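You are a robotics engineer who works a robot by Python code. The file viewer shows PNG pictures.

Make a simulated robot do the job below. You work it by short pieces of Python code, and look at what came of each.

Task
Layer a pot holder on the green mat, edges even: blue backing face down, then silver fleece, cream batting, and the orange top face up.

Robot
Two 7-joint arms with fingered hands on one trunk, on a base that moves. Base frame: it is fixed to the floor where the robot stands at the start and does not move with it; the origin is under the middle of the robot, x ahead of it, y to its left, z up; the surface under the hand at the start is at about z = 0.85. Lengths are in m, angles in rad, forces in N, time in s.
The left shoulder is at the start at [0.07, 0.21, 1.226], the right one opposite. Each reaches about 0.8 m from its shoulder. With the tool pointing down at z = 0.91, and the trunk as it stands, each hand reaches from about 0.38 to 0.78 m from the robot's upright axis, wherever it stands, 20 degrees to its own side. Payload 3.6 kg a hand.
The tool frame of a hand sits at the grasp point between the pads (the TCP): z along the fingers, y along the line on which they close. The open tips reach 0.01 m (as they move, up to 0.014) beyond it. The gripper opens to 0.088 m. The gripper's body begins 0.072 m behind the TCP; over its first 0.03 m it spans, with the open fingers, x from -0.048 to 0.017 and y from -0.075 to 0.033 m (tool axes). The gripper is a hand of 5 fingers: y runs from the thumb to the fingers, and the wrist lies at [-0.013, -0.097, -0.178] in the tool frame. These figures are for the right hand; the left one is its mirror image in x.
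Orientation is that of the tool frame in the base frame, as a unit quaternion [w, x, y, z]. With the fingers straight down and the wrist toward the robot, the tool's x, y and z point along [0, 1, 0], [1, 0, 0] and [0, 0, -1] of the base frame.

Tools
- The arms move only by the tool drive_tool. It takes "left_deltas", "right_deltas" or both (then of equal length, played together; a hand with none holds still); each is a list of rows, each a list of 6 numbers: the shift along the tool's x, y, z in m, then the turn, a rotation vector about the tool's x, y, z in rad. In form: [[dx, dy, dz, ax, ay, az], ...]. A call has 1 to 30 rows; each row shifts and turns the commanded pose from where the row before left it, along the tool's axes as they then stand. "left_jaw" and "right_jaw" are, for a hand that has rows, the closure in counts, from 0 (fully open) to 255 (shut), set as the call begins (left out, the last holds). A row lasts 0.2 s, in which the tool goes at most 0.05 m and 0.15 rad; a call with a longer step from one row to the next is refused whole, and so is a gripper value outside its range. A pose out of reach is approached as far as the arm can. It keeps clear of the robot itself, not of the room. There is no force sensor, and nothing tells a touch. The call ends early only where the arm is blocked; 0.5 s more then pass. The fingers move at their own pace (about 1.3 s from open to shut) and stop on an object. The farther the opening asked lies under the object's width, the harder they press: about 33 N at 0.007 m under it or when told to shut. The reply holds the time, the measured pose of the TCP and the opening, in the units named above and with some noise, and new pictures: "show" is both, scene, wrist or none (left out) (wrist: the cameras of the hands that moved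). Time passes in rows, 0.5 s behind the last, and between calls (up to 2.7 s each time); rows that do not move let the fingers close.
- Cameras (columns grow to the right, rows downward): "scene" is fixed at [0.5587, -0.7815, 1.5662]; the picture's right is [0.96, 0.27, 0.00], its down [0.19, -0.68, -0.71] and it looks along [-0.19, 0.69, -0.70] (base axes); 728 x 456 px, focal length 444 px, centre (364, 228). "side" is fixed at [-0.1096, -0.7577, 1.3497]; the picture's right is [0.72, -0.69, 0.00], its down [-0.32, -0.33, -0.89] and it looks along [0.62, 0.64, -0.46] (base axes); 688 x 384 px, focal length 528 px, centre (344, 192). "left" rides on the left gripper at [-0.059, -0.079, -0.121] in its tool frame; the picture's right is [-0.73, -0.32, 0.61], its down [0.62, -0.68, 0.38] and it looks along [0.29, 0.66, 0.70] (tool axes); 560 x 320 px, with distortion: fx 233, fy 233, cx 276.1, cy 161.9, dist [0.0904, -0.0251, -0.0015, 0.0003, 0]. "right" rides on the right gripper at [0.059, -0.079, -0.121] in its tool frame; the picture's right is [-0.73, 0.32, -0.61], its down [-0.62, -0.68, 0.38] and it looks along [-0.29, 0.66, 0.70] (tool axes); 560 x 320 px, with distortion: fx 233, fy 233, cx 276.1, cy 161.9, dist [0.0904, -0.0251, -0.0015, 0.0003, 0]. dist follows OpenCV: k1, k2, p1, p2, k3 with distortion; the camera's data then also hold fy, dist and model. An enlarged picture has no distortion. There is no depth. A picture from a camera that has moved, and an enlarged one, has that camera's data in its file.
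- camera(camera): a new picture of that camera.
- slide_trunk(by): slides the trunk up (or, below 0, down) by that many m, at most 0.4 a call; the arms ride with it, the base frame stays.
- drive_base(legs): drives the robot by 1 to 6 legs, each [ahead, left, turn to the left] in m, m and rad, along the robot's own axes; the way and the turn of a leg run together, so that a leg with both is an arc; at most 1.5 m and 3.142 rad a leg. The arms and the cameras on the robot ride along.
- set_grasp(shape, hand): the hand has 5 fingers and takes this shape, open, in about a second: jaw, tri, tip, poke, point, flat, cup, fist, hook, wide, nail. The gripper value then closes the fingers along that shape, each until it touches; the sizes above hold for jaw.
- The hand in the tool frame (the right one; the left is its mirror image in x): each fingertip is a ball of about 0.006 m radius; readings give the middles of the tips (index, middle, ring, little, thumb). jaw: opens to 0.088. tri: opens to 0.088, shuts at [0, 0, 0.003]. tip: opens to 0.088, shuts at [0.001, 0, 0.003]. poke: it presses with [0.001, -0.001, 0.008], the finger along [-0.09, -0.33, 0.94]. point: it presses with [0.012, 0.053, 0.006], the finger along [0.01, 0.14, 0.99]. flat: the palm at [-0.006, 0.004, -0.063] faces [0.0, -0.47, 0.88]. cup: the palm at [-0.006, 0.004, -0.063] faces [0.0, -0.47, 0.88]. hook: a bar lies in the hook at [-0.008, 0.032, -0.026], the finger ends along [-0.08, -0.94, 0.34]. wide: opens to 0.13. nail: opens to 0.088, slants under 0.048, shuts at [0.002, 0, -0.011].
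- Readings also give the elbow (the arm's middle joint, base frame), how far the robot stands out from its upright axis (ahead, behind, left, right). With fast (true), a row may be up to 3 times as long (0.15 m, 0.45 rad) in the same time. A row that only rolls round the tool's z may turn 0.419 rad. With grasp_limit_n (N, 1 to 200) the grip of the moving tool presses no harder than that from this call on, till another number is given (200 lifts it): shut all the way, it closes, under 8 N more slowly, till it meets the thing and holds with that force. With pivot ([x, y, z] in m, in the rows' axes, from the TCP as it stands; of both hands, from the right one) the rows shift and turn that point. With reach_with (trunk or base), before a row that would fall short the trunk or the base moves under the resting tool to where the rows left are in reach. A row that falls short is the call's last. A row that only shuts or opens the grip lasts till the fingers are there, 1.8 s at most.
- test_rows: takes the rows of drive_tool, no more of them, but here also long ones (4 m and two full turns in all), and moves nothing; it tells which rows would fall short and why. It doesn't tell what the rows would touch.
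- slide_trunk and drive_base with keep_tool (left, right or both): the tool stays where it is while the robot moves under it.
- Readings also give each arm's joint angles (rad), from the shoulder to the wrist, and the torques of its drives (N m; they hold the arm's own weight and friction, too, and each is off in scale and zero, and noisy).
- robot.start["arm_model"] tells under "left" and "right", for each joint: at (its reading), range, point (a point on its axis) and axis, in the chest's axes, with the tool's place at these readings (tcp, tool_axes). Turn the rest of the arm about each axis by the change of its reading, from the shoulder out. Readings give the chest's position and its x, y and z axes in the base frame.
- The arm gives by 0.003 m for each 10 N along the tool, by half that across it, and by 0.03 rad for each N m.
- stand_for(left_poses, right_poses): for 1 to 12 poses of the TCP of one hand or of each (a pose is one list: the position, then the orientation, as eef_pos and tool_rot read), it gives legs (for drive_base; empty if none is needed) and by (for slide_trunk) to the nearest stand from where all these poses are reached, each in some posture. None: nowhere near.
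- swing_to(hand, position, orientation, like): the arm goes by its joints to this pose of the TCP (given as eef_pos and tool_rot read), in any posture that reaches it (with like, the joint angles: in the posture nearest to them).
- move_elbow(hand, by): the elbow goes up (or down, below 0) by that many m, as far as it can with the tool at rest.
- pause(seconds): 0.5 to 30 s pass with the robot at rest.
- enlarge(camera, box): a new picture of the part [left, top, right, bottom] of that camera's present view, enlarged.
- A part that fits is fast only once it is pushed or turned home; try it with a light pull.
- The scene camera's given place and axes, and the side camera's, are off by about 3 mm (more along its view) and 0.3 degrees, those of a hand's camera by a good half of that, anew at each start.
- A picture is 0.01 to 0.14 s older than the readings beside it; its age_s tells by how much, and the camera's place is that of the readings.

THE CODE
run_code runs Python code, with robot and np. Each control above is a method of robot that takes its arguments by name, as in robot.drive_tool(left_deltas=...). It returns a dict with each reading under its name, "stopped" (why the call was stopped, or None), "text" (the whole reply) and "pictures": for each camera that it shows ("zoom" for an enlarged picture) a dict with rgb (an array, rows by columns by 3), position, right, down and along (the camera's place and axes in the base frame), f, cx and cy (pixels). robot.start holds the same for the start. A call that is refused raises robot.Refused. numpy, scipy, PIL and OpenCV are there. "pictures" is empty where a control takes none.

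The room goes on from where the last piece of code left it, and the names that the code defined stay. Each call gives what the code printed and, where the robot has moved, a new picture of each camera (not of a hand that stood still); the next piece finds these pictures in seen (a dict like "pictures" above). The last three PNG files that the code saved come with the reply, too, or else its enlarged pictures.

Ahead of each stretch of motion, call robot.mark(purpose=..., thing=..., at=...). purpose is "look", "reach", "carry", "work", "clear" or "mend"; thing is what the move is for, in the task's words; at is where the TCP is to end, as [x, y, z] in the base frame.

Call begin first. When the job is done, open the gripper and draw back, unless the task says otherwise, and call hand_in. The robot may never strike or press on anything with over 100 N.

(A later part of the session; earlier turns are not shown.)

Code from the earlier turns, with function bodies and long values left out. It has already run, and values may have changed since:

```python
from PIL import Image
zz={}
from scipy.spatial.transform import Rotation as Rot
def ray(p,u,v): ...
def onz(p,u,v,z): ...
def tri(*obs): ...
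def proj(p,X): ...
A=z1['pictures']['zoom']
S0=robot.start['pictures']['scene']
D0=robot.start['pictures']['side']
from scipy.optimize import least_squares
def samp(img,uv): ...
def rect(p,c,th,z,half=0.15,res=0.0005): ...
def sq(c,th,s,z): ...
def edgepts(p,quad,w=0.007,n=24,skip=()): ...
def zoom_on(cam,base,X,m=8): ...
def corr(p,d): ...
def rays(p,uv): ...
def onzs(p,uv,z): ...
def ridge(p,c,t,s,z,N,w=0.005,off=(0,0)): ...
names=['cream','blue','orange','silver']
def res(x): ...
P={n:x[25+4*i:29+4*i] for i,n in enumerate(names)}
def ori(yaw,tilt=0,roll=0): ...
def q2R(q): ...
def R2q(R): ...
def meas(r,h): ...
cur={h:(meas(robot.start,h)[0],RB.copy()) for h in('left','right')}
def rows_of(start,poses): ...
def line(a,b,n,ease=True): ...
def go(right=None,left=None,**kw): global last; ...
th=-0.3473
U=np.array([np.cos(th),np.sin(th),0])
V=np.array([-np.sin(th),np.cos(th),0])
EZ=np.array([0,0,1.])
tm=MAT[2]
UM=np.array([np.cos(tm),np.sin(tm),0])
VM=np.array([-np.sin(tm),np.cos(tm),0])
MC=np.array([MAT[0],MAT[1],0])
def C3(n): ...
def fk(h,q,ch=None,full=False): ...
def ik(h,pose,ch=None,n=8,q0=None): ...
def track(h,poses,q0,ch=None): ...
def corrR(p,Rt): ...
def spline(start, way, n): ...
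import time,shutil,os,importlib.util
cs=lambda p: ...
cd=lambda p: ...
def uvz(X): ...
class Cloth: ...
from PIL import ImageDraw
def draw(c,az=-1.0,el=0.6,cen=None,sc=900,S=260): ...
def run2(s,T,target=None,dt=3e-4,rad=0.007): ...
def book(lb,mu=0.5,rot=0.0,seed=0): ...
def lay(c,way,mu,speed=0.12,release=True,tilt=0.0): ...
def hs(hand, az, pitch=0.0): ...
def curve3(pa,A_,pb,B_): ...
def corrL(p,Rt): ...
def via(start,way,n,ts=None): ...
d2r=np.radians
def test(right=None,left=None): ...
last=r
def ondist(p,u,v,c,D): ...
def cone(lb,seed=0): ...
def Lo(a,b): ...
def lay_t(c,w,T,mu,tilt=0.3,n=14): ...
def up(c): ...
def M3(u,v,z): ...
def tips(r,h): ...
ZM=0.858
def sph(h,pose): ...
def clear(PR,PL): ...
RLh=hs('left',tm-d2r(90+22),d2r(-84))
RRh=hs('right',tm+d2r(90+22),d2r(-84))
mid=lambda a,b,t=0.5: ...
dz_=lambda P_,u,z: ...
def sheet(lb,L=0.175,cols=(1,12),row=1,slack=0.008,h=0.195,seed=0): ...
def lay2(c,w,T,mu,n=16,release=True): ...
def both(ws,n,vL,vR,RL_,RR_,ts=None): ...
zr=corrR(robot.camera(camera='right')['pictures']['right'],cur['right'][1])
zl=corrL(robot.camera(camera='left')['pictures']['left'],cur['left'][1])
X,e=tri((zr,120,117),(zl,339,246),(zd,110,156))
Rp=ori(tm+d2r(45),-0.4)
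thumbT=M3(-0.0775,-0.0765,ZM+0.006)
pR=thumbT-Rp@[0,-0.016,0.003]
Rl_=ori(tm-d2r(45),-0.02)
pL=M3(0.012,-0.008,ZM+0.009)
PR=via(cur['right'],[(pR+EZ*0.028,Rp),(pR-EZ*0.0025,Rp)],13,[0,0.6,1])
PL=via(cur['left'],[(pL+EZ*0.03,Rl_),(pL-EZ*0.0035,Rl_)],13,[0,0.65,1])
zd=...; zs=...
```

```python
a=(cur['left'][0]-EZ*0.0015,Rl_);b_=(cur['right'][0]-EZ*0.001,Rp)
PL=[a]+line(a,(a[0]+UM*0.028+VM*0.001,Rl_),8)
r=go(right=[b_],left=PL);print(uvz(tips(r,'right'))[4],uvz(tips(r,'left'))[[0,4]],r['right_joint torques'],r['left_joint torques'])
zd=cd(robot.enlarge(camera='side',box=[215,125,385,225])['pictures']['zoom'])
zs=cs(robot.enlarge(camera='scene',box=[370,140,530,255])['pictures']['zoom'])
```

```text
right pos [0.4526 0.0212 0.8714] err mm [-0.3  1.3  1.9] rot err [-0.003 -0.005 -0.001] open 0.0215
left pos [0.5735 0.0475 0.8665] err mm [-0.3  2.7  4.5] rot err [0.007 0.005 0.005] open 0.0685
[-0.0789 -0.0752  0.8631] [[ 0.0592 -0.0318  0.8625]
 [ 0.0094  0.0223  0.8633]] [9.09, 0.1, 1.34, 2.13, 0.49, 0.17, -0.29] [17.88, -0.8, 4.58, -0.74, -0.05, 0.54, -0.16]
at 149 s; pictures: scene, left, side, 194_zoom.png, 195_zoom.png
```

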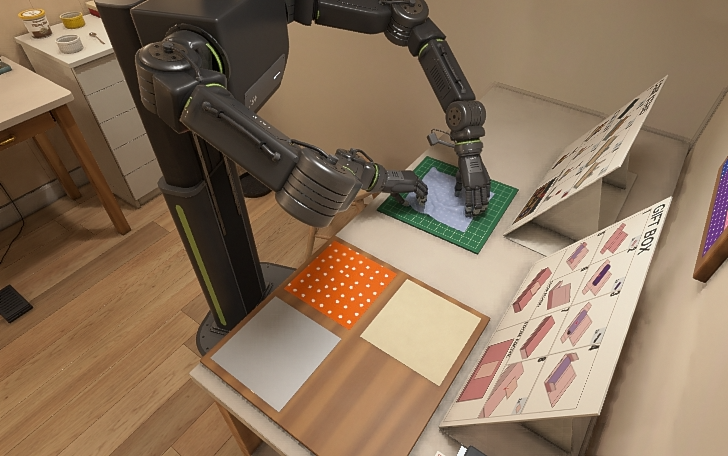

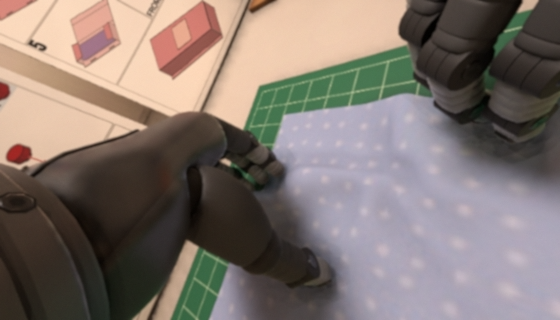

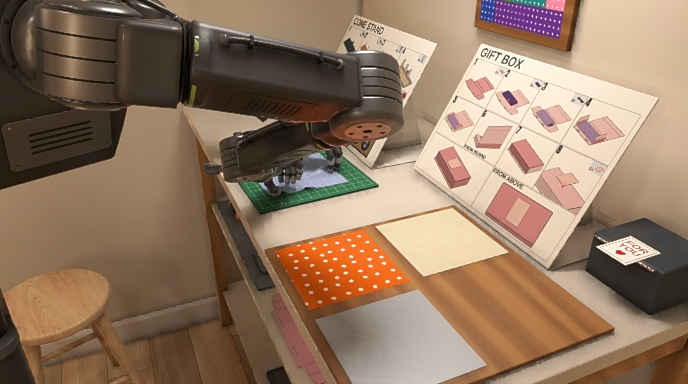

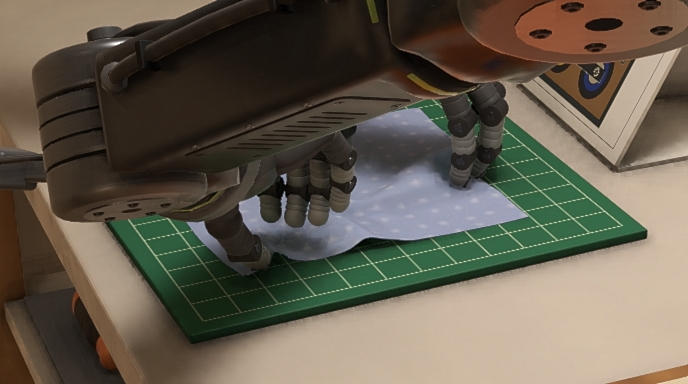

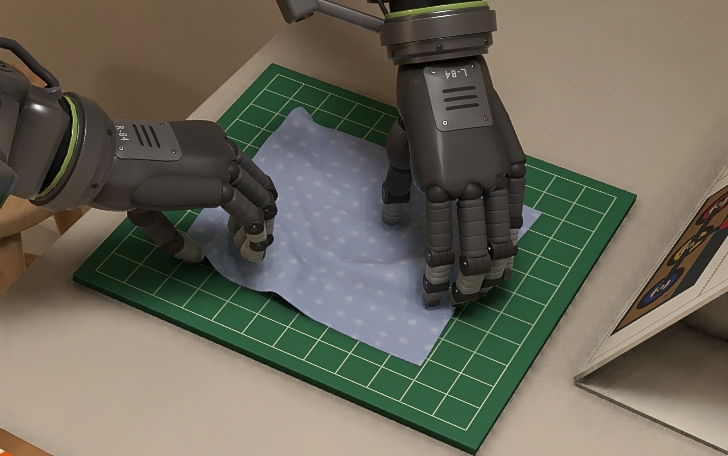

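```python
q=uvz(onzs(zs,[(420,365),(541,214),(303,108)],0.857));print(q)
rem=float(np.clip(0.175-(q[0,0]+0.0845),0,0.012));print(rem)
r=go(left=line(cur['left'],(cur['left'][0]+UM*(rem+0.001),Rl_),4))
zd=cd(robot.enlarge(camera='side',box=[215,125,385,225])['pictures']['zoom'])
zs=cs(robot.enlarge(camera='scene',box=[370,140,530,255])['pictures']['zoom'])
```

```text
[[ 0.0771 -0.0866  0.857 ]
 [ 0.0855  0.0772  0.857 ]
 [-0.0875  0.094   0.857 ]]
0.012
left pos [0.5858 0.0443 0.8662] err mm [-0.4  3.4  4.2] rot err [0.001 0.003 0.003] open 0.0645
at 151 s; pictures: scene, left, side, 198_zoom.png, 199_zoom.png
```

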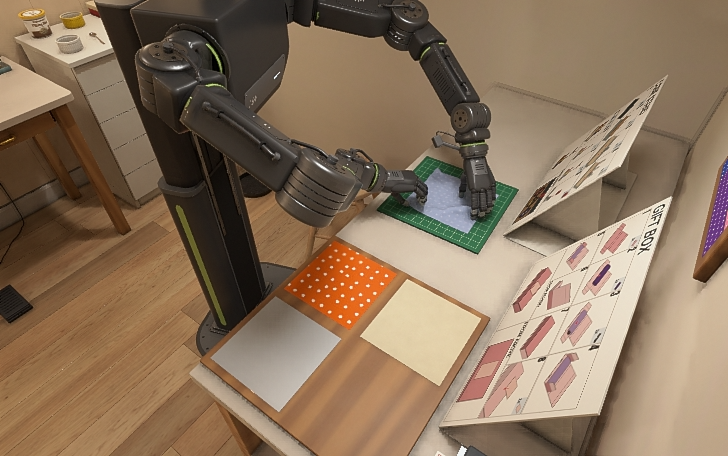

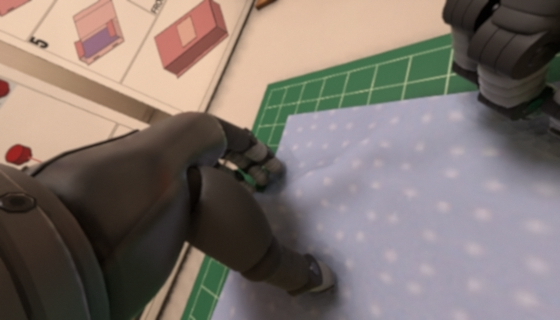

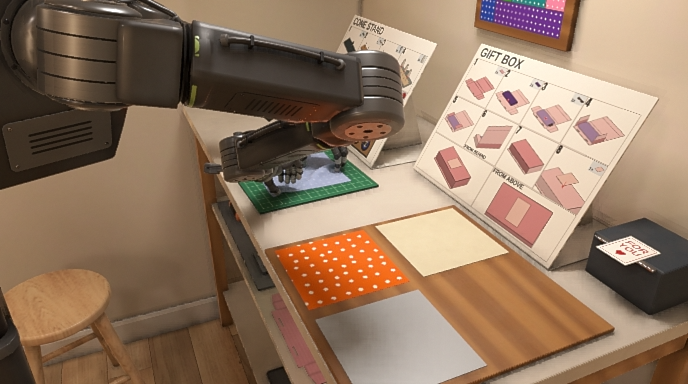

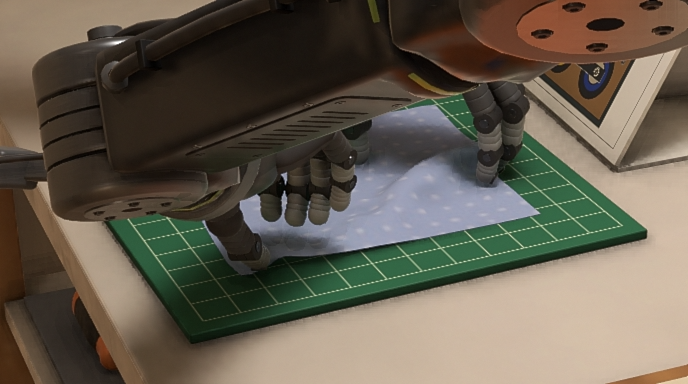

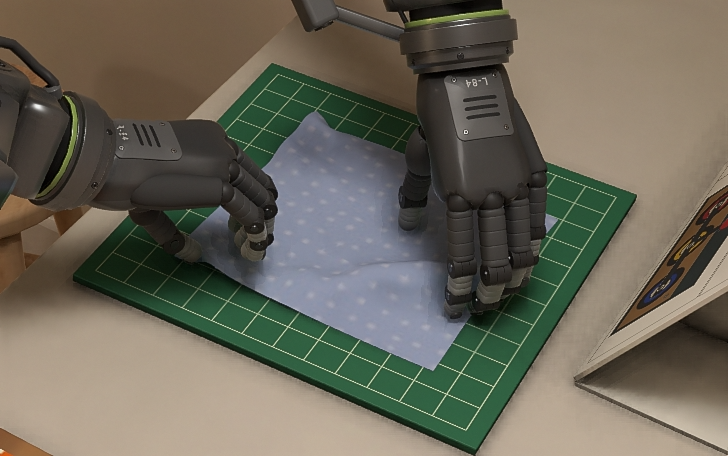

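```python
print(uvz(tips(last,'left'))[[0,1,4]])
r=go(left=line(cur['left'],(cur['left'][0]-Rl_[:,1]*0.005+EZ*0.0003,Rl_),4),left_jaw=10);print(uvz(tips(r,'left'))[[0,1,4]])
zd=cd(robot.enlarge(camera='side',box=[215,125,385,225])['pictures']['zoom'])
zs=cs(robot.enlarge(camera='scene',box=[370,140,530,255])['pictures']['zoom'])
```

```text
[[ 0.0731 -0.0329  0.8639]
 [ 0.0838 -0.0232  0.8634]
 [ 0.0204  0.0253  0.8632]]
left pos [0.5834 0.0476 0.8633] err mm [-0.5  2.3  1.1] rot err [-0.001  0.003  0.001] open 0.0798
[[ 0.0778 -0.0385  0.8608]
 [ 0.089  -0.0296  0.8615]
 [ 0.0134  0.0338  0.8616]]
at 152 s; pictures: scene, left, side, 202_zoom.png, 203_zoom.png
```

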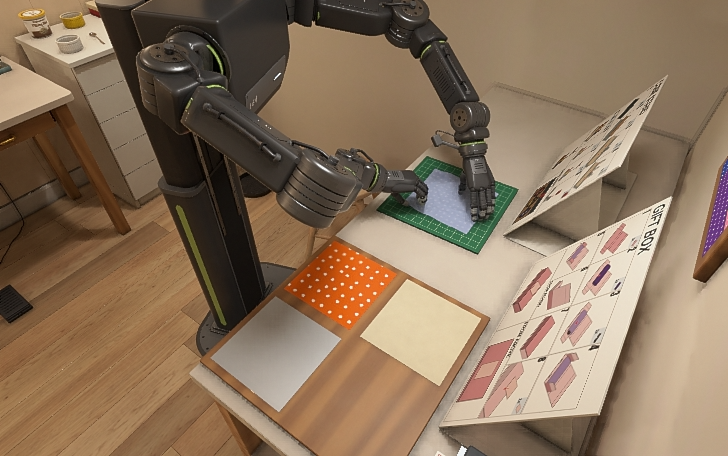

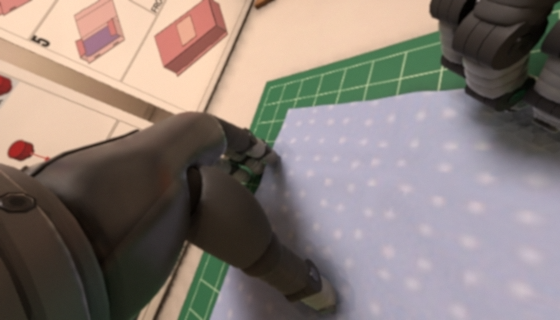

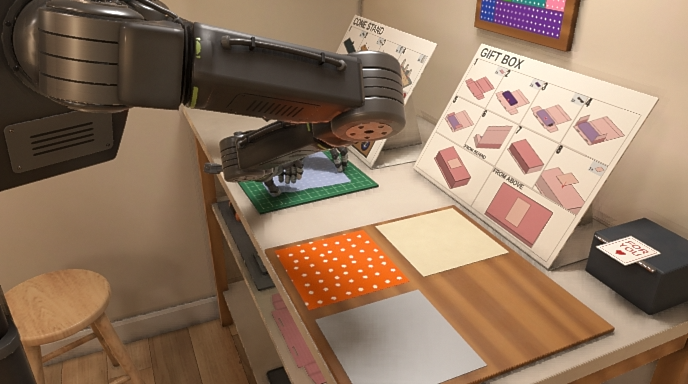

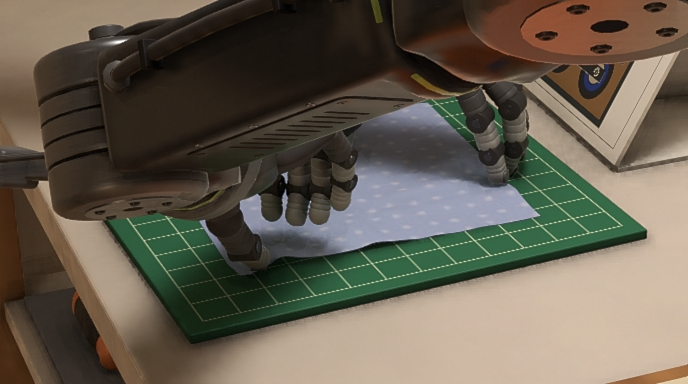

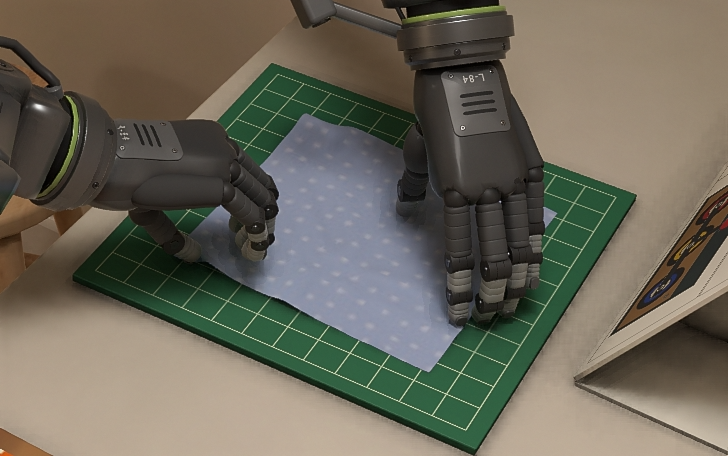

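```python
S0c=cs(S0);D0c=cd(D0)
print('floor things',onzs(S0c,[(122,233),(75,198),(257,195),(12,305),(310,262),(330,222)],0.0),onzs(S0c,[(345,175)],0.45),onzs(S0c,[(55,103)],0.75))
print('table near edge',[(round(float(p@U),4),round(float(p@V),3)) for p in onzs(S0c,[(190,373),(495,83),(350,222)],0.85)],[(round(float(p@U),4),round(float(p@V),3)) for p in onzs(cd(zz['c']),[(80,0),(205,170),(360,380)],0.85)])
print('board near edge',[(round(float(p@U),4),round(float(p@V),3)) for p in onzs(cd(zz['c']),[(212,148),(365,383)],0.858)],[(round(float(p@U),4),round(float(p@V),3)) for p in onzs(cs(A),[(333,30),(76,268)],0.858)])
for n in names:print(n,C3(n)@U,C3(n)@V,P[n][3])
print('mat',MC@U,MC@V)
def T3(u,v,z):return U*u+V*v+EZ*z
def tobody(pose,b):
    Rb=Rot.from_euler('z',b[2]).as_matrix();return (Rb.T@(pose[0]-np.array([b[0],b[1],0]))-EZ*b[3],Rb.T@pose[1])
def pair(c,D,half,tau,psi):
    a=np.arctan2(D[1],D[0]);Lf=np.array([-D[1],D[0],0])
    return (c-Lf*half,ori(a+psi,-tau)),(c+Lf*half,ori(a-psi,-tau))
keyp={'silver':pair(T3(0.325,-0.301,0.858),U,0.062,d2r(50),d2r(15)),'orange':pair(T3(0.325,-0.114,0.858),U,0.062,d2r(50),d2r(15)),'cream':pair(T3(0.545,-0.114,0.858),U,0.062,d2r(30),d2r(15)),
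 'lay0':pair(M3(0.10,0,1.04),UM,0.062,d2r(15),d2r(15)),'lay1':pair(M3(-0.07,0,0.878),UM,0.062,d2r(35),d2r(15))}
for keys in (['silver','lay0','lay1','orange','cream'],['silver'],['lay0','lay1'],['orange','lay0','lay1']):
    s=robot.stand_for(right_poses=[list(map(float,keyp[k][0][0]))+list(map(float,R2q(keyp[k][0][1]))) for k in keys],left_poses=[list(map(float,keyp[k][1][0]))+list(map(float,R2q(keyp[k][1][1]))) for k in keys])
    print(keys,s['text'][:300])
```

```text
floor things [[-1.0132  0.385   0.    ]
 [-1.4265  0.5434 -0.    ]
 [-0.4961  0.8325 -0.    ]
 [-1.1861 -0.1127  0.    ]
 [-0.0499  0.4598  0.    ]
 [-0.0471  0.7399  0.    ]] [[0.0964 0.5804 0.45  ]] [[-0.9253  0.3317  0.75  ]]
table near edge [(0.3333, -0.42), (0.3227, 0.882), (0.3319, 0.041)] [(0.3225, 0.086), (0.3313, -0.019), (0.3405, -0.127)]
board near edge [(0.3334, -0.021), (0.3383, -0.139)] [(0.334, -0.021), (0.3323, -0.393)]
cream 0.6142530964006805 -0.1146982910202163 0.16322100192186517
blue 0.6142948158134754 -0.30157541416300715 0.1750120039788309
orange 0.4272469586878151 -0.11434327161589941 0.1632152578031505
silver 0.42736062603005354 -0.3011832511649153 0.16350262113220526
mat 0.48402975044038565 0.24265696313903423
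['silver', 'lay0', 'lay1', 'orange', 'cream'] legs: [[0.0, -0.15, 0.0], [0.0, 0.0, 0.262]]
by: 0.1
['silver'] legs: [[0.0, -0.15, 0.0]]
by: 0.0
['lay0', 'lay1'] legs: []
by: 0.0
['orange', 'lay0', 'lay1'] legs: []
by: 0.0
at 152 s; pictures: scene, side
```

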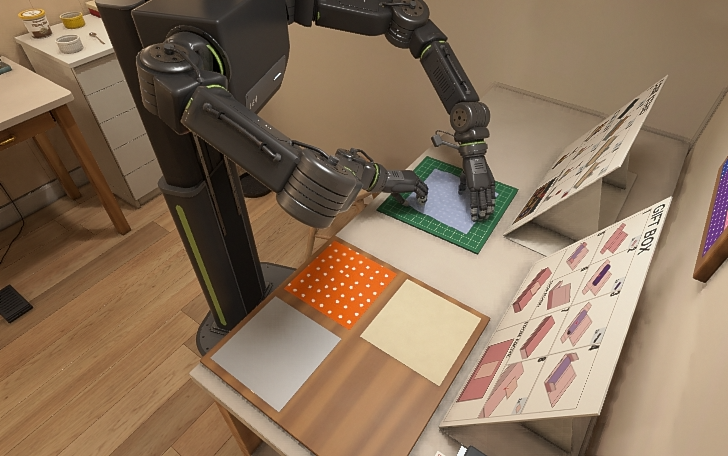

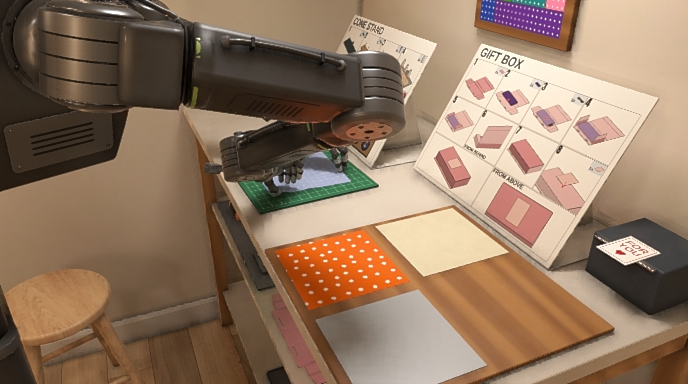

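```python
q0s={'right':np.array([0.7,0.6,-1.0,1.9,0.6,-0.8,1.3]),'left':np.array([0.7,0.6,-1.0,1.9,0.6,-0.8,1.3])}
def score(b,keys):
    out=[]
    for k in keys:
        for i,h in enumerate(('right','left')):
            s=ik(h,tobody(keyp[k][i],b),n=1,q0=q0s[h]);out.append(-s[2] if s[0] else -s[1])
    return np.round(out,2)
t0=time.time();res_=[]
for ub in(-0.06,-0.14):
  for vb in(-0.12,-0.04,0.04):
    for hd in(-30,-20,-10):
        p=T3(ub,vb,0);b=(p[0],p[1],d2r(hd),-0.03);s=score(b,['silver','cream','lay0','lay1']);res_.append((s.min(),ub,vb,hd,s))
for r_ in sorted(res_,key=lambda a:-a[0])[:8]:print(r_)
print(time.time()-t0)
```

```text
(np.float64(0.1), -0.06, -0.04, -10, array([0.1 , 0.2 , 0.67, 0.54, 0.33, 0.61, 0.29, 0.59]))
(np.float64(0.03), -0.06, 0.04, -30, array([0.68, 0.11, 0.97, 0.44, 0.03, 0.54, 0.32, 0.3 ]))
(np.float64(0.02), -0.06, 0.04, -20, array([0.62, 0.02, 0.84, 0.5 , 0.34, 0.57, 0.39, 0.37]))
(np.float64(-0.01), -0.06, -0.04, -20, array([ 0.36,  0.27,  0.78,  0.55, -0.01,  0.56,  0.22,  0.5 ]))
(np.float64(-0.06), -0.14, 0.04, -20, array([ 0.69,  0.  ,  1.03,  0.39, -0.06,  0.58,  0.43,  0.62]))
(np.float64(-0.11), -0.06, -0.12, -10, array([ 0.29,  0.43,  0.61,  0.72, -0.11,  0.58,  0.12,  0.78]))
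(np.float64(-0.11), -0.14, -0.04, -10, array([ 0.58,  0.14,  0.88,  0.35, -0.11,  0.6 ,  0.35,  0.86]))
(np.float64(-0.15), -0.06, 0.04, -10, array([ 0.03, -0.15,  0.71,  0.31,  0.4 ,  0.58,  0.42,  0.47]))
26.388198137283325
at 152 s; pictures: none, as the robot has not moved
```

```python
keyp['lay0']=pair(M3(0.10,0,1.04),UM,0.062,d2r(25),d2r(15))
for ub,vb,hd,dz in[(-0.1,-0.17,-20,0),(-0.13,-0.2,-20,0),(-0.13,-0.12,-25,0),(-0.1,-0.08,-32,0)]:
    p=T3(ub,vb,0);print('pick',ub,vb,hd,score((p[0],p[1],d2r(hd),dz),['silver','cream']))
for ub,vb,hd,dz in[(-0.07,0.06,-20,0),(-0.1,0.06,-20,0),(-0.1,0.06,-10,0),(-0.1,0.0,-8,0),(-0.1,0.1,-20,0)]:
    p=T3(ub,vb,0);print('lay',ub,vb,hd,score((p[0],p[1],d2r(hd),dz),['lay0','lay1','orange']))
print(last['left_joint angles'],last['right_joint angles'],last['robot x, y, heading'],last['chest position'])
```

```text
pick -0.1 -0.17 -20 [0.51 0.6  0.7  0.89]
pick -0.13 -0.2 -20 [0.56 0.66 0.57 0.92]
pick -0.13 -0.12 -25 [0.65 0.5  0.64 0.86]
pick -0.1 -0.08 -32 [0.68 0.44 0.63 0.68]
lay -0.07 0.06 -20 [0.45 0.65 0.46 0.46 0.49 0.5 ]
lay -0.1 0.06 -20 [0.39 0.69 0.47 0.55 0.54 0.49]
lay -0.1 0.06 -10 [0.38 0.72 0.48 0.66 0.47 0.43]
lay -0.1 0.0 -8 [0.37 0.78 0.43 0.75 0.44 0.57]
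lay -0.1 0.1 -20 [0.52 0.64 0.54 0.52 0.5  0.39]
[1.391, 0.454, -1.915, 1.271, 1.841, -0.489, -0.459] [1.347, 0.417, -2.168, 2.021, -0.159, -1.14, 1.911] [0.0001, -0.0018, -0.002] [0.0032, 0.0002, 1.2301]
at 152 s; pictures: none, as the robot has not moved
```

```python
robot.mark(purpose='clear',thing='blue backing',at=[0.47,-0.19,0.97])
TAU=d2r(50);PSI=d2r(15)
rdR,rdL=pair(np.array([0.475,-0.131,0.975]),np.array([1.,0,0]),0.066,d2r(42),PSI)
upR=(cur['right'][0]+EZ*0.02,cur['right'][1]);upL=(cur['left'][0]+EZ*0.02,cur['left'][1])
PR=line(cur['right'],upR,3)+via(upR,[(np.array([0.45,-0.07,0.95]),mid(upR,rdR,0.45)),rdR],14)
PL=line(cur['left'],upL,3)+via(upL,[(np.array([0.55,0.02,0.95]),mid(upL,rdL,0.45)),rdL],14)
print(clear(PR,PL))
if test(PR,PL):
    r=go(right=PR[:3],left=PL[:3])
    r=go(right=PR[3:],left=PL[3:],right_jaw=150,left_jaw=150);print(r['right_joint angles'],r['left_joint angles'],r['right_fingertips'],r['left_fingertips'])
    zd=cd(robot.enlarge(camera='side',box=[215,125,385,225])['pictures']['zoom'])
    zs=cs(robot.enlarge(camera='scene',box=[370,140,530,255])['pictures']['zoom'])
```

```text
[0.049 0.049 0.049 0.051 0.053 0.056 0.06  0.065 0.071 0.079 0.087 0.09  0.077 0.064 0.054 0.047 0.042]
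every row is in reach
right pos [0.4527 0.0203 0.8895] err mm [-0.2  0.4  0. ] rot err [-0.003 -0.001 -0.001] open 0.0215
left pos [0.5865 0.0472 0.885 ] err mm [2.6 1.9 2.8] rot err [-0.001  0.003  0.001] open 0.0829
right pos [ 0.4744 -0.1967  0.9745] err mm [-0.6  0.3 -0.5] rot err [ 0.006  0.008 -0.002] open 0.0359
left pos [ 0.4749 -0.0651  0.9777] err mm [-0.1 -0.1  2.7] rot err [0.003 0.003 0.002] open 0.0368
[1.358, 1.225, -2.117, 2.314, -0.689, -0.976, 2.009] [0.749, 0.351, -1.449, 2.058, -0.532, -1.368, 1.346] [[0.0053, 0.0243, 0.0033], [-0.0091, 0.0239, 0.0026], [-0.0232, 0.0234, 0.0011], [-0.0364, 0.0275, -0.0107], [-0.0012, -0.0245, 0.0019]] [[-0.005, 0.024, 0.0029], [0.009, 0.0236, 0.0038], [0.0229, 0.0251, 0.0011], [0.0364, 0.0263, -0.0103], [0.0, -0.0249, 0.0019]]
at 158 s; pictures: scene, right, left, side, 213_zoom.png, 214_zoom.png
```

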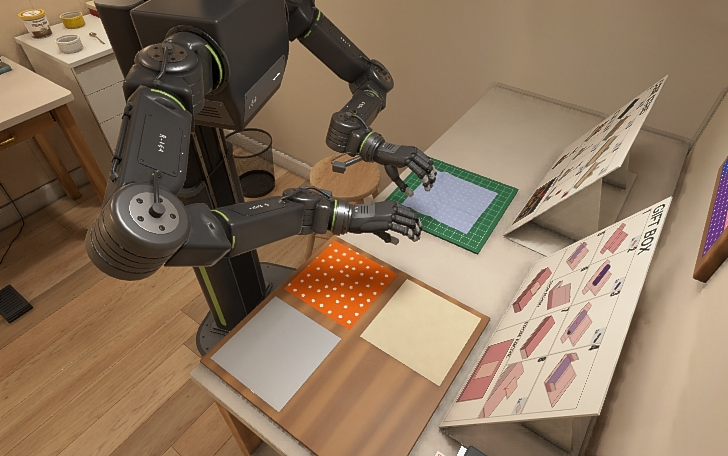

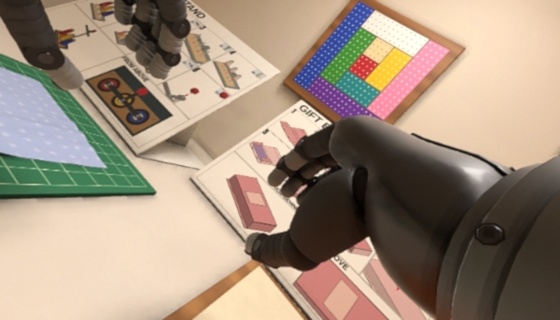

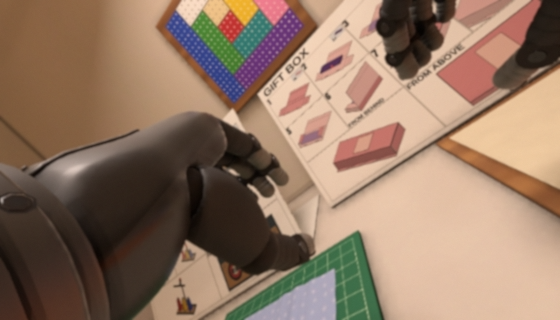

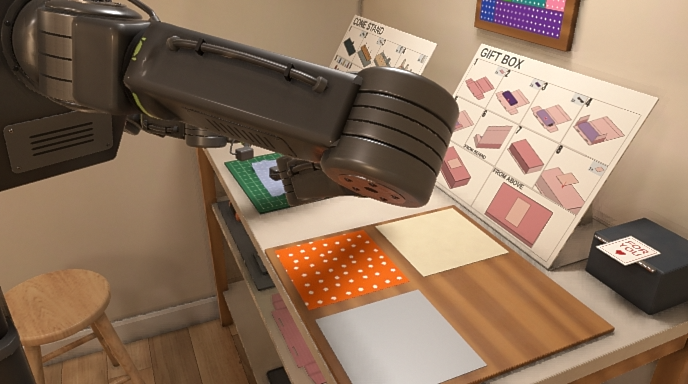

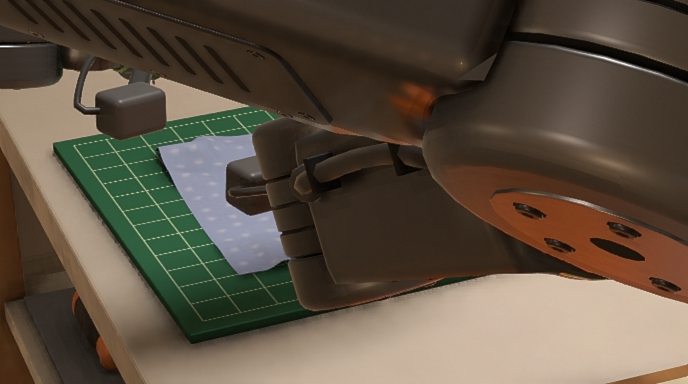

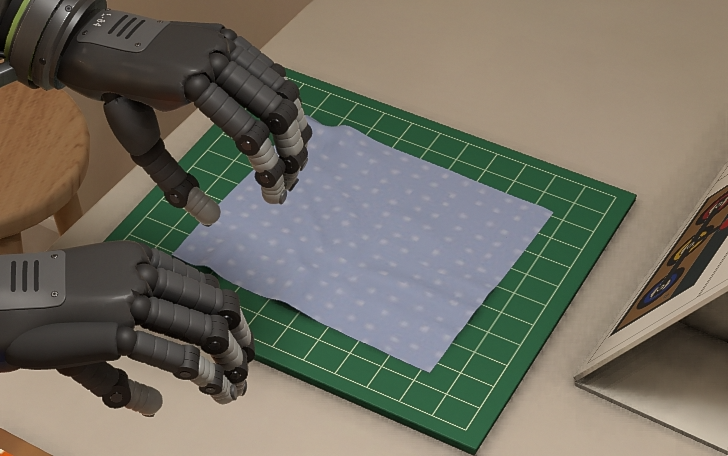

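```python
def drive_to(u,v,hd):
    global last
    x,y,h=last['robot x, y, heading'];d=(T3(u,v,0)-np.array([x,y,0]))[:2];t=hd-h
    a=h+t/2;l=np.array([[np.cos(a),np.sin(a)],[-np.sin(a),np.cos(a)]])@d/(np.sinc(t/2/np.pi))
    r=robot.drive_base(legs=[[float(l[0]),float(l[1]),float(t)]]);last=r
    x,y,h=r['robot x, y, heading'];print('base',np.array([x,y,0])@U,np.array([x,y,0])@V,np.degrees(h),r['stopped'])
    for h_ in('left','right'):cur[h_]=meas(r,h_);print(h_,tuv(cur[h_][0]))
    return r
def tuv(X):
    X=np.atleast_2d(X);return np.stack([X@U,X@V,X[:,2]],1)
robot.mark(purpose='reach',thing='silver fleece',at=T3(0.35,-0.301,0.875).tolist())
r=drive_to(-0.12,-0.18,th)
zs=cs(robot.enlarge(camera='scene',box=[370,140,530,255])['pictures']['zoom'])
```

```text
base -0.11990273599284874 -0.18144316989467862 -19.7670439320134 None
left [[ 0.3538 -0.2441  0.9781]]
right [[ 0.3526 -0.3769  0.9743]]
at 160 s; pictures: scene, right, left, side, 217_zoom.png
```

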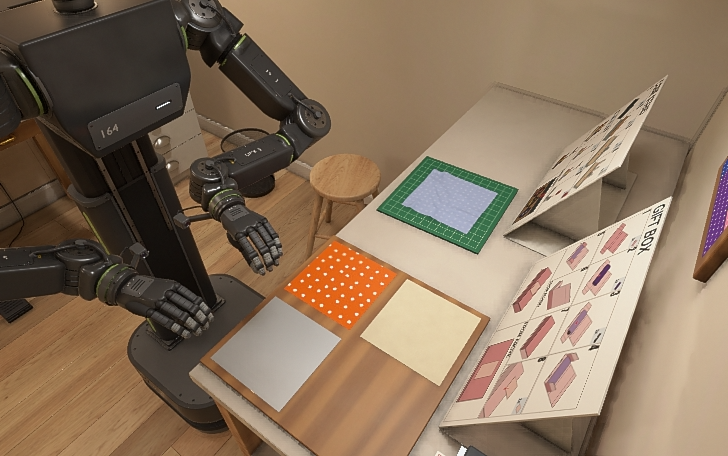

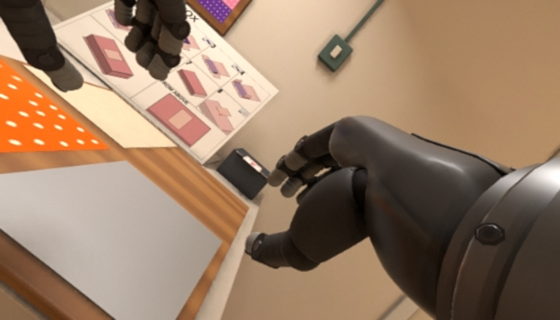

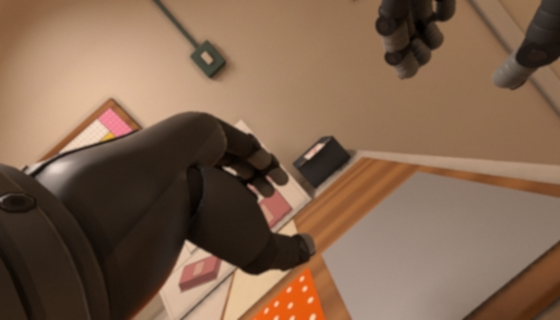

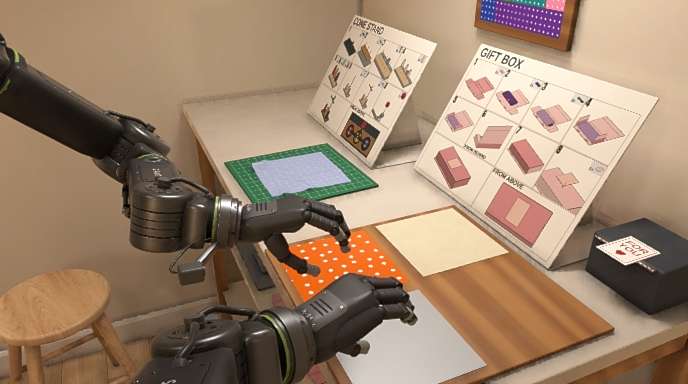

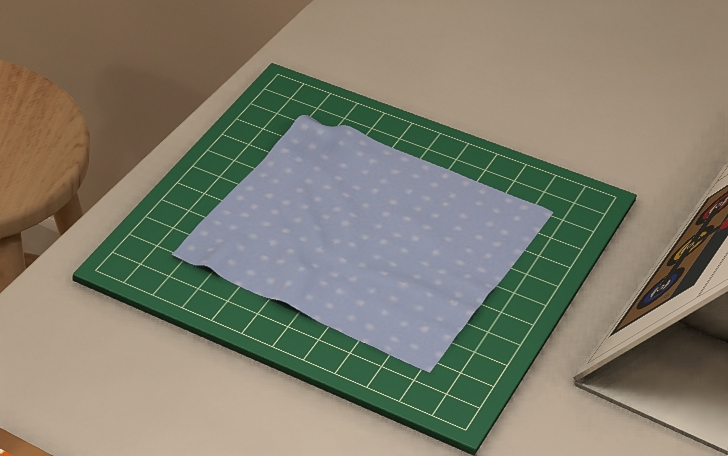

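```python
zd=cd(robot.enlarge(camera='side',box=[215,125,385,225])['pictures']['zoom'])
def mark_img(p,X,col=(255,0,0)):
    im=Image.fromarray(p['rgb']);d=ImageDraw.Draw(im)
    for u,v in proj(p,X):d.ellipse([u-2.5,v-2.5,u+2.5,v+2.5],outline=col)
    return np.array(im)
Image.fromarray(np.hstack([rect(zs,MC,tm,0.8575,0.14,0.0004),rect(zd,MC,tm,0.8575,0.14,0.0004)])).save('a.png')
print(uvz(onzs(zs,[(301,115),(553,213),(430,372),(173,254)],0.8575)))
ft=np.vstack([tips(last,'right'),tips(last,'left')])
z1_=cs(robot.enlarge(camera='scene',box=[140,215,330,350])['pictures']['zoom']);z2_=cd(robot.enlarge(camera='side',box=[250,195,450,365])['pictures']['zoom'])
Image.fromarray(mark_img(z1_,ft)).save('b.png');Image.fromarray(mark_img(z2_,ft)).save('c.png')
```

```text
[[-0.0849  0.0857  0.8575]
 [ 0.0915  0.0816  0.8575]
 [ 0.0843 -0.0892  0.8575]
 [-0.0871 -0.0813  0.8575]]
at 160 s; pictures: a.png, b.png, c.png
```

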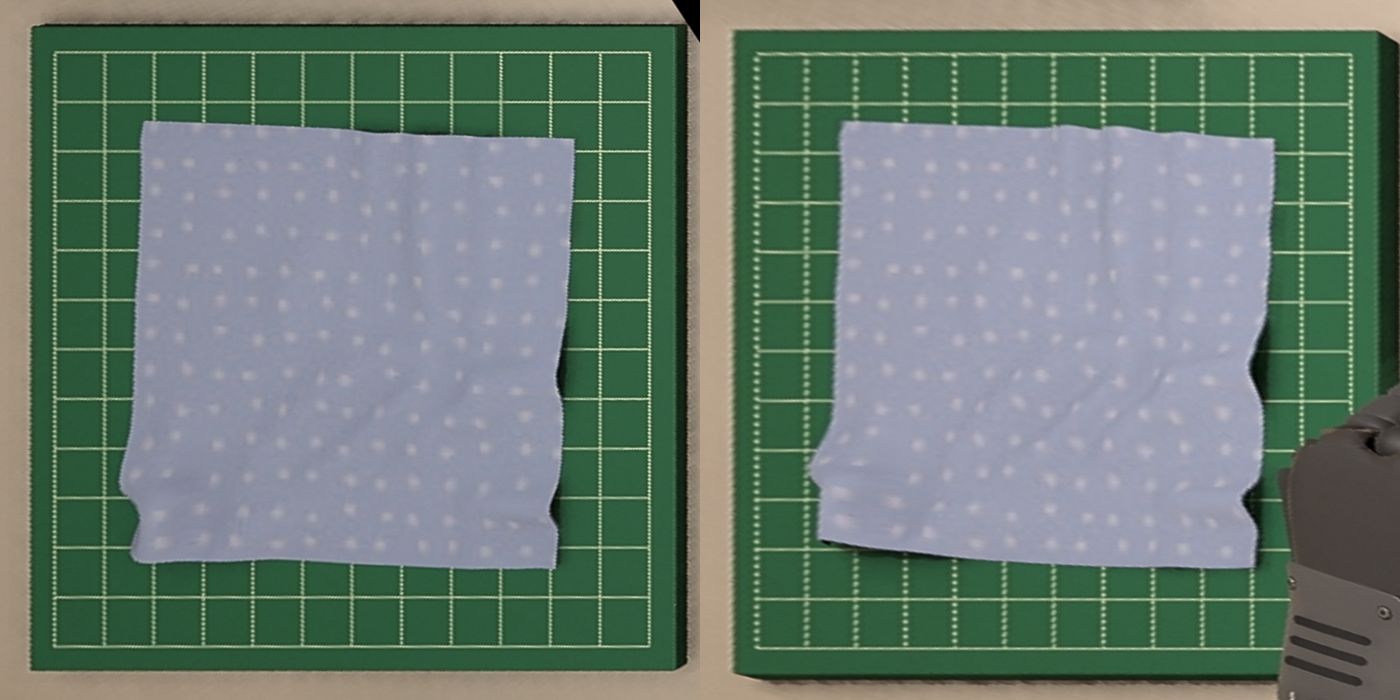

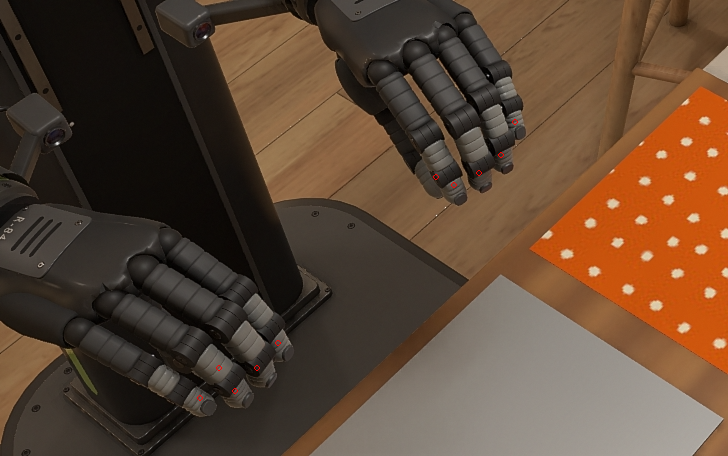

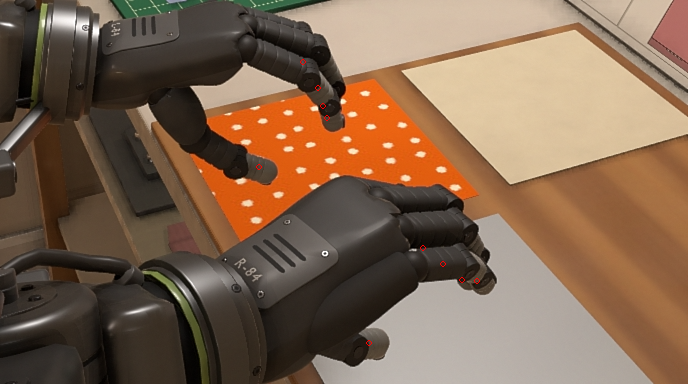

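```python
pz=cd(robot.enlarge(camera='side',box=[490,250,610,330])['pictures']['zoom'])
ft0=np.array([0.5282,-0.5112,0.8811])+np.array([[0.0047,0.0246,0.0033],[-0.0088,0.0252,0.0032],[-0.023,0.026,0.0004],[-0.0363,0.0266,-0.0102],[-0.0001,-0.0257,0.0025]])@ori(th).T
print(np.array([(377,134),(410,163),(450,178),(492,170),(258,193)])-proj(pz,ft0),pz['f'])
obs1={0:(282,351),1:(263,376),2:(238,397),3:(203,404),5:(456,194),6:(481,182),9:(434,186)};obs2={9:(264,172),5:(333,122),4:(376,344),3:(484,283)}
f=lambda d:np.concatenate([proj(z1_,ft[list(obs1)]+d).ravel()-np.array(list(obs1.values())).ravel(),proj(z2_,ft[list(obs2)]+d).ravel()-np.array(list(obs2.values())).ravel()])
d=least_squares(f,np.zeros(3),x_scale=0.001).x;print(tuv(d))
# the hand cameras' view of the silver piece
for h,cf in(('right',corrR),('left',corrL)):
    p=robot.camera(camera=h)['pictures'][h]
    for nm,pp in(('raw',p),('corr',cf(p,cur[h][1]))):
        e=edgepts(pp,sq(P['silver'][:2],P['silver'][2],P['silver'][3],0.859),w=0.009)
        print(h,nm,[(i,int((e[:,0]==i).sum()),float(round(1000*np.median(e[e[:,0]==i,3]),1))) for i in range(4) if (e[:,0]==i).any()])
```

```text
[[ 8.3081  2.8616]
 [ 7.1551  8.0738]
 [ 7.9871  4.7497]
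 [ 6.9762  0.872 ]
 [ 7.1122 13.738 ]] 2532.1
[[ 0.0028 -0.0013 -0.0021]]
right raw [(0, 19, -3.6), (1, 24, -1.8), (2, 20, 2.8), (3, 9, 0.5)]
right corr [(0, 19, -0.8), (1, 24, -2.8), (2, 20, 0.5), (3, 11, 2.8)]
left raw [(0, 16, 2.1), (1, 24, -2.1), (2, 20, -0.0), (3, 9, 4.9)]
left corr [(0, 16, -0.8), (1, 24, -0.0), (2, 22, 3.1), (3, 9, 3.3)]
at 160 s; pictures: 222_zoom.png
```

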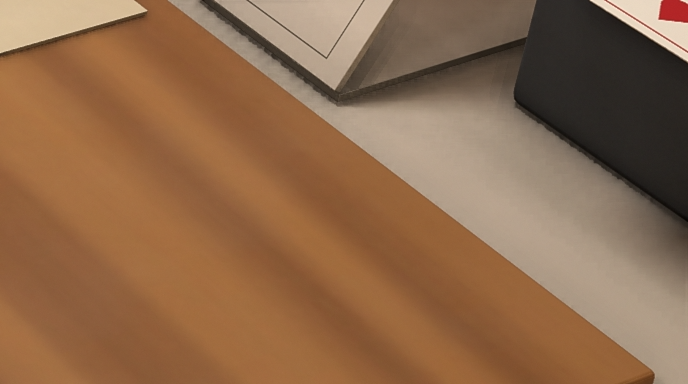

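```python
OFF=-0.0028*U+0.001*V   # camera frame -> robot frame
TAU=d2r(48);PSI=d2r(15);RR_=ori(th+PSI,-TAU);RL_=ori(th-PSI,-TAU)
FT={'right':np.array([-0.002,0.041,0.0028]),'left':np.array([0.002,0.041,0.0028])}
def press_pose(h,u,v,z):
    R=RR_ if h=='right' else RL_;return (T3(u,v,z)-R@FT[h],R)
vs=C3('silver')@V+0.001;un=C3('silver')@U-P['silver'][3]/2-0.0028;print(un,vs)
ZB=0.8585;zt=ZB+0.001+0.006
hv=0.056
hR=press_pose('right',un+0.026,vs-hv,zt+0.008);hL=press_pose('left',un+0.026,vs+hv,zt+0.008)
PR=via(cur['right'],[((hR[0]+EZ*0.045-U*0.008),RR_),hR],11,[0,0.6,1]);PL=via(cur['left'],[((hL[0]+EZ*0.045-U*0.008),RL_),hL],11,[0,0.6,1])
gR=(T3(0.3225,vs-0.0617,0.8615),RR_);gL=(T3(0.3225,vs+0.0617,0.8615),RL_)
print(clear(PR+[gR],PL+[gL]),tuv(hR[0]+RR_@[0,-0.041,0.002]))
ex=lambda P_,d:(P_[0]+d,P_[1])
if test(PR+[ex(hR,-EZ*0.012),ex(hR,-EZ*0.012-U*0.033),gR,ex(gR,EZ*0.2+U*0.12)],PL+[ex(hL,-EZ*0.012),ex(hL,-EZ*0.012-U*0.033),gL,ex(gL,EZ*0.2+U*0.12)]):
    r=go(right=PR,left=PL,right_jaw=52,left_jaw=52);print(tuv(tips(r,'right')),tuv(tips(r,'left')),r['right_joint angles'],r['left_joint angles'],r['right_joint torques'],r['left_joint torques'])
    zs=cs(robot.enlarge(camera='scene',box=[170,270,370,420])['pictures']['zoom'])
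```

```text
0.3428093154639509 -0.3001832511649153
[0.042 0.04  0.038 0.037 0.036 0.035 0.035 0.035 0.035 0.035 0.035 0.035] [[ 0.3147 -0.3686  0.8131]]
every row is in reach
right pos [ 0.1956 -0.4565  0.844 ] err mm [-0.7 -0.6 -0.9] rot err [ 0.002 -0.007  0.001] open 0.0689
left pos [ 0.2369 -0.3413  0.8421] err mm [-1.4 -1.4 -2.8] rot err [-0.004 -0.004 -0.   ] open 0.0693
[[ 0.3667 -0.3495  0.8728]
 [ 0.3705 -0.364   0.8728]
 [ 0.3717 -0.3777  0.8741]
 [ 0.3657 -0.3936  0.8828]
 [ 0.3136 -0.3694  0.8107]] [[ 0.3655 -0.2525  0.8708]
 [ 0.3697 -0.2396  0.8711]
 [ 0.3725 -0.2256  0.8731]
 [ 0.3663 -0.2103  0.8825]
 [ 0.314  -0.2329  0.8089]] [0.89, 0.955, -2.018, 1.89, -1.134, -1.175, 2.302] [0.41, 0.318, -1.415, 1.658, -1.1, -1.068, 1.695] [8.34, 4.75, 2.66, 2.81, -0.52, -0.52, -0.21] [9.28, -1.77, 2.75, 3.73, -0.76, -0.07, 0.0]
at 163 s; pictures: scene, right, left, side, 227_zoom.png
```

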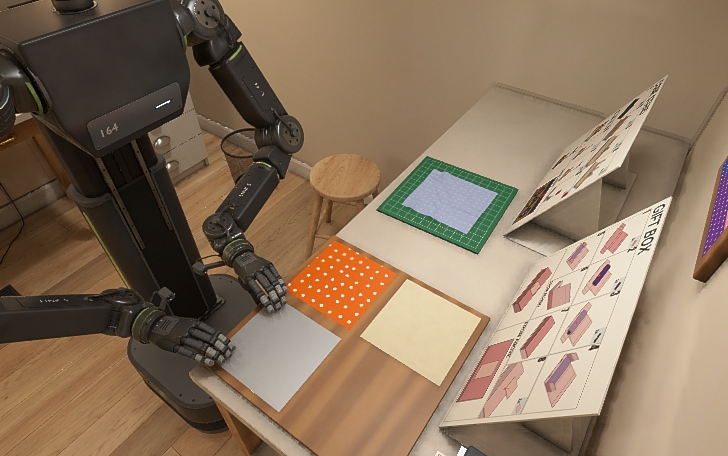

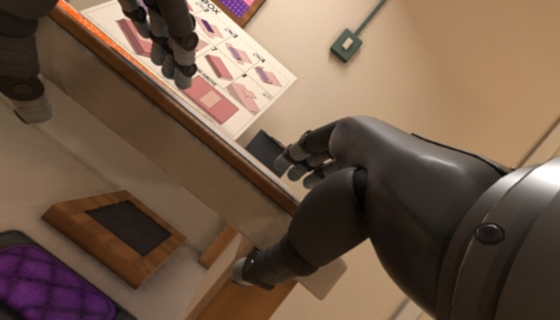

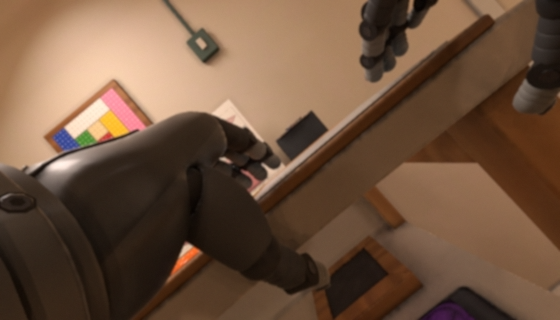

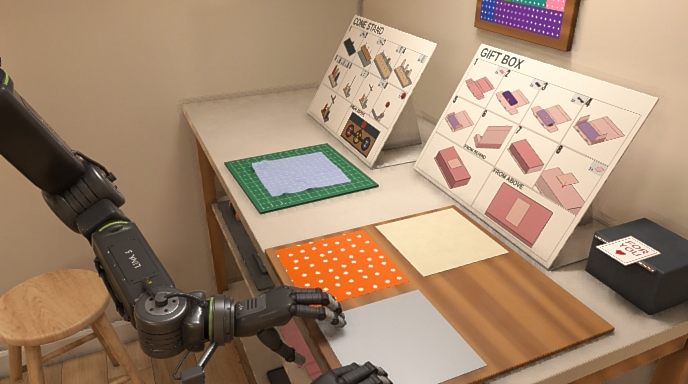

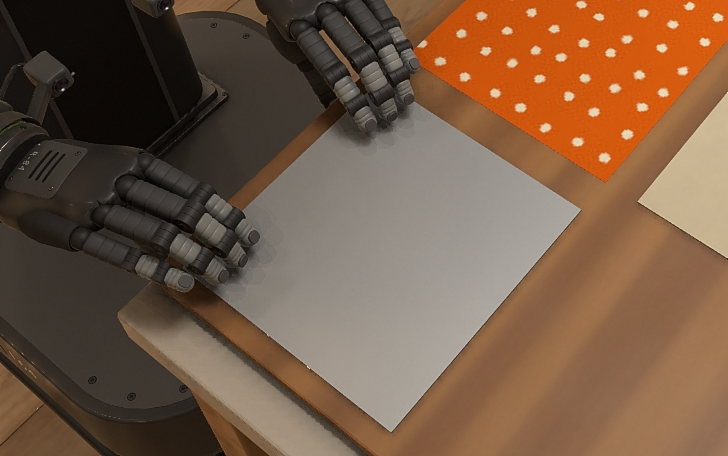

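```python
aR=ex(cur['right'],-EZ*0.0108);aL=ex(cur['left'],-EZ*0.009)
robot.mark(purpose='work',thing='silver fleece',at=(aR[0]-U*0.032).tolist())
PR=line(cur['right'],aR,3)+[aR]+line(aR,ex(aR,-U*0.032),7);PL=line(cur['left'],aL,3)+[aL]+line(aL,ex(aL,-U*0.031),7)
r=go(right=PR,left=PL);print(tuv(tips(r,'right')),tuv(tips(r,'left')),r['right_joint torques'],r['left_joint torques'])
zs=cs(robot.enlarge(camera='scene',box=[170,270,370,420])['pictures']['zoom'])
```

```text
right pos [ 0.1647 -0.4452  0.8355] err mm [-1.5 -0.2  1.4] rot err [ 0.001 -0.011 -0.001] open 0.0691
left pos [ 0.2086 -0.3302  0.8368] err mm [-0.6 -0.9  0.9] rot err [-0.006 -0.005 -0.006] open 0.0711
[[ 0.3337 -0.3494  0.8645]
 [ 0.3374 -0.3639  0.8644]
 [ 0.3386 -0.3777  0.8657]
 [ 0.3326 -0.3935  0.8744]
 [ 0.2809 -0.3692  0.8021]] [[ 0.336  -0.2519  0.865 ]
 [ 0.3404 -0.239   0.8655]
 [ 0.3421 -0.2249  0.8679]
 [ 0.336  -0.2096  0.8772]
 [ 0.2837 -0.232   0.8035]] [4.44, 5.88, 0.6, 2.07, 0.19, 0.12, -0.22] [5.9, -0.86, 1.86, 3.16, 0.13, -0.13, -0.1]
at 166 s; pictures: scene, right, left, side, 230_zoom.png
```

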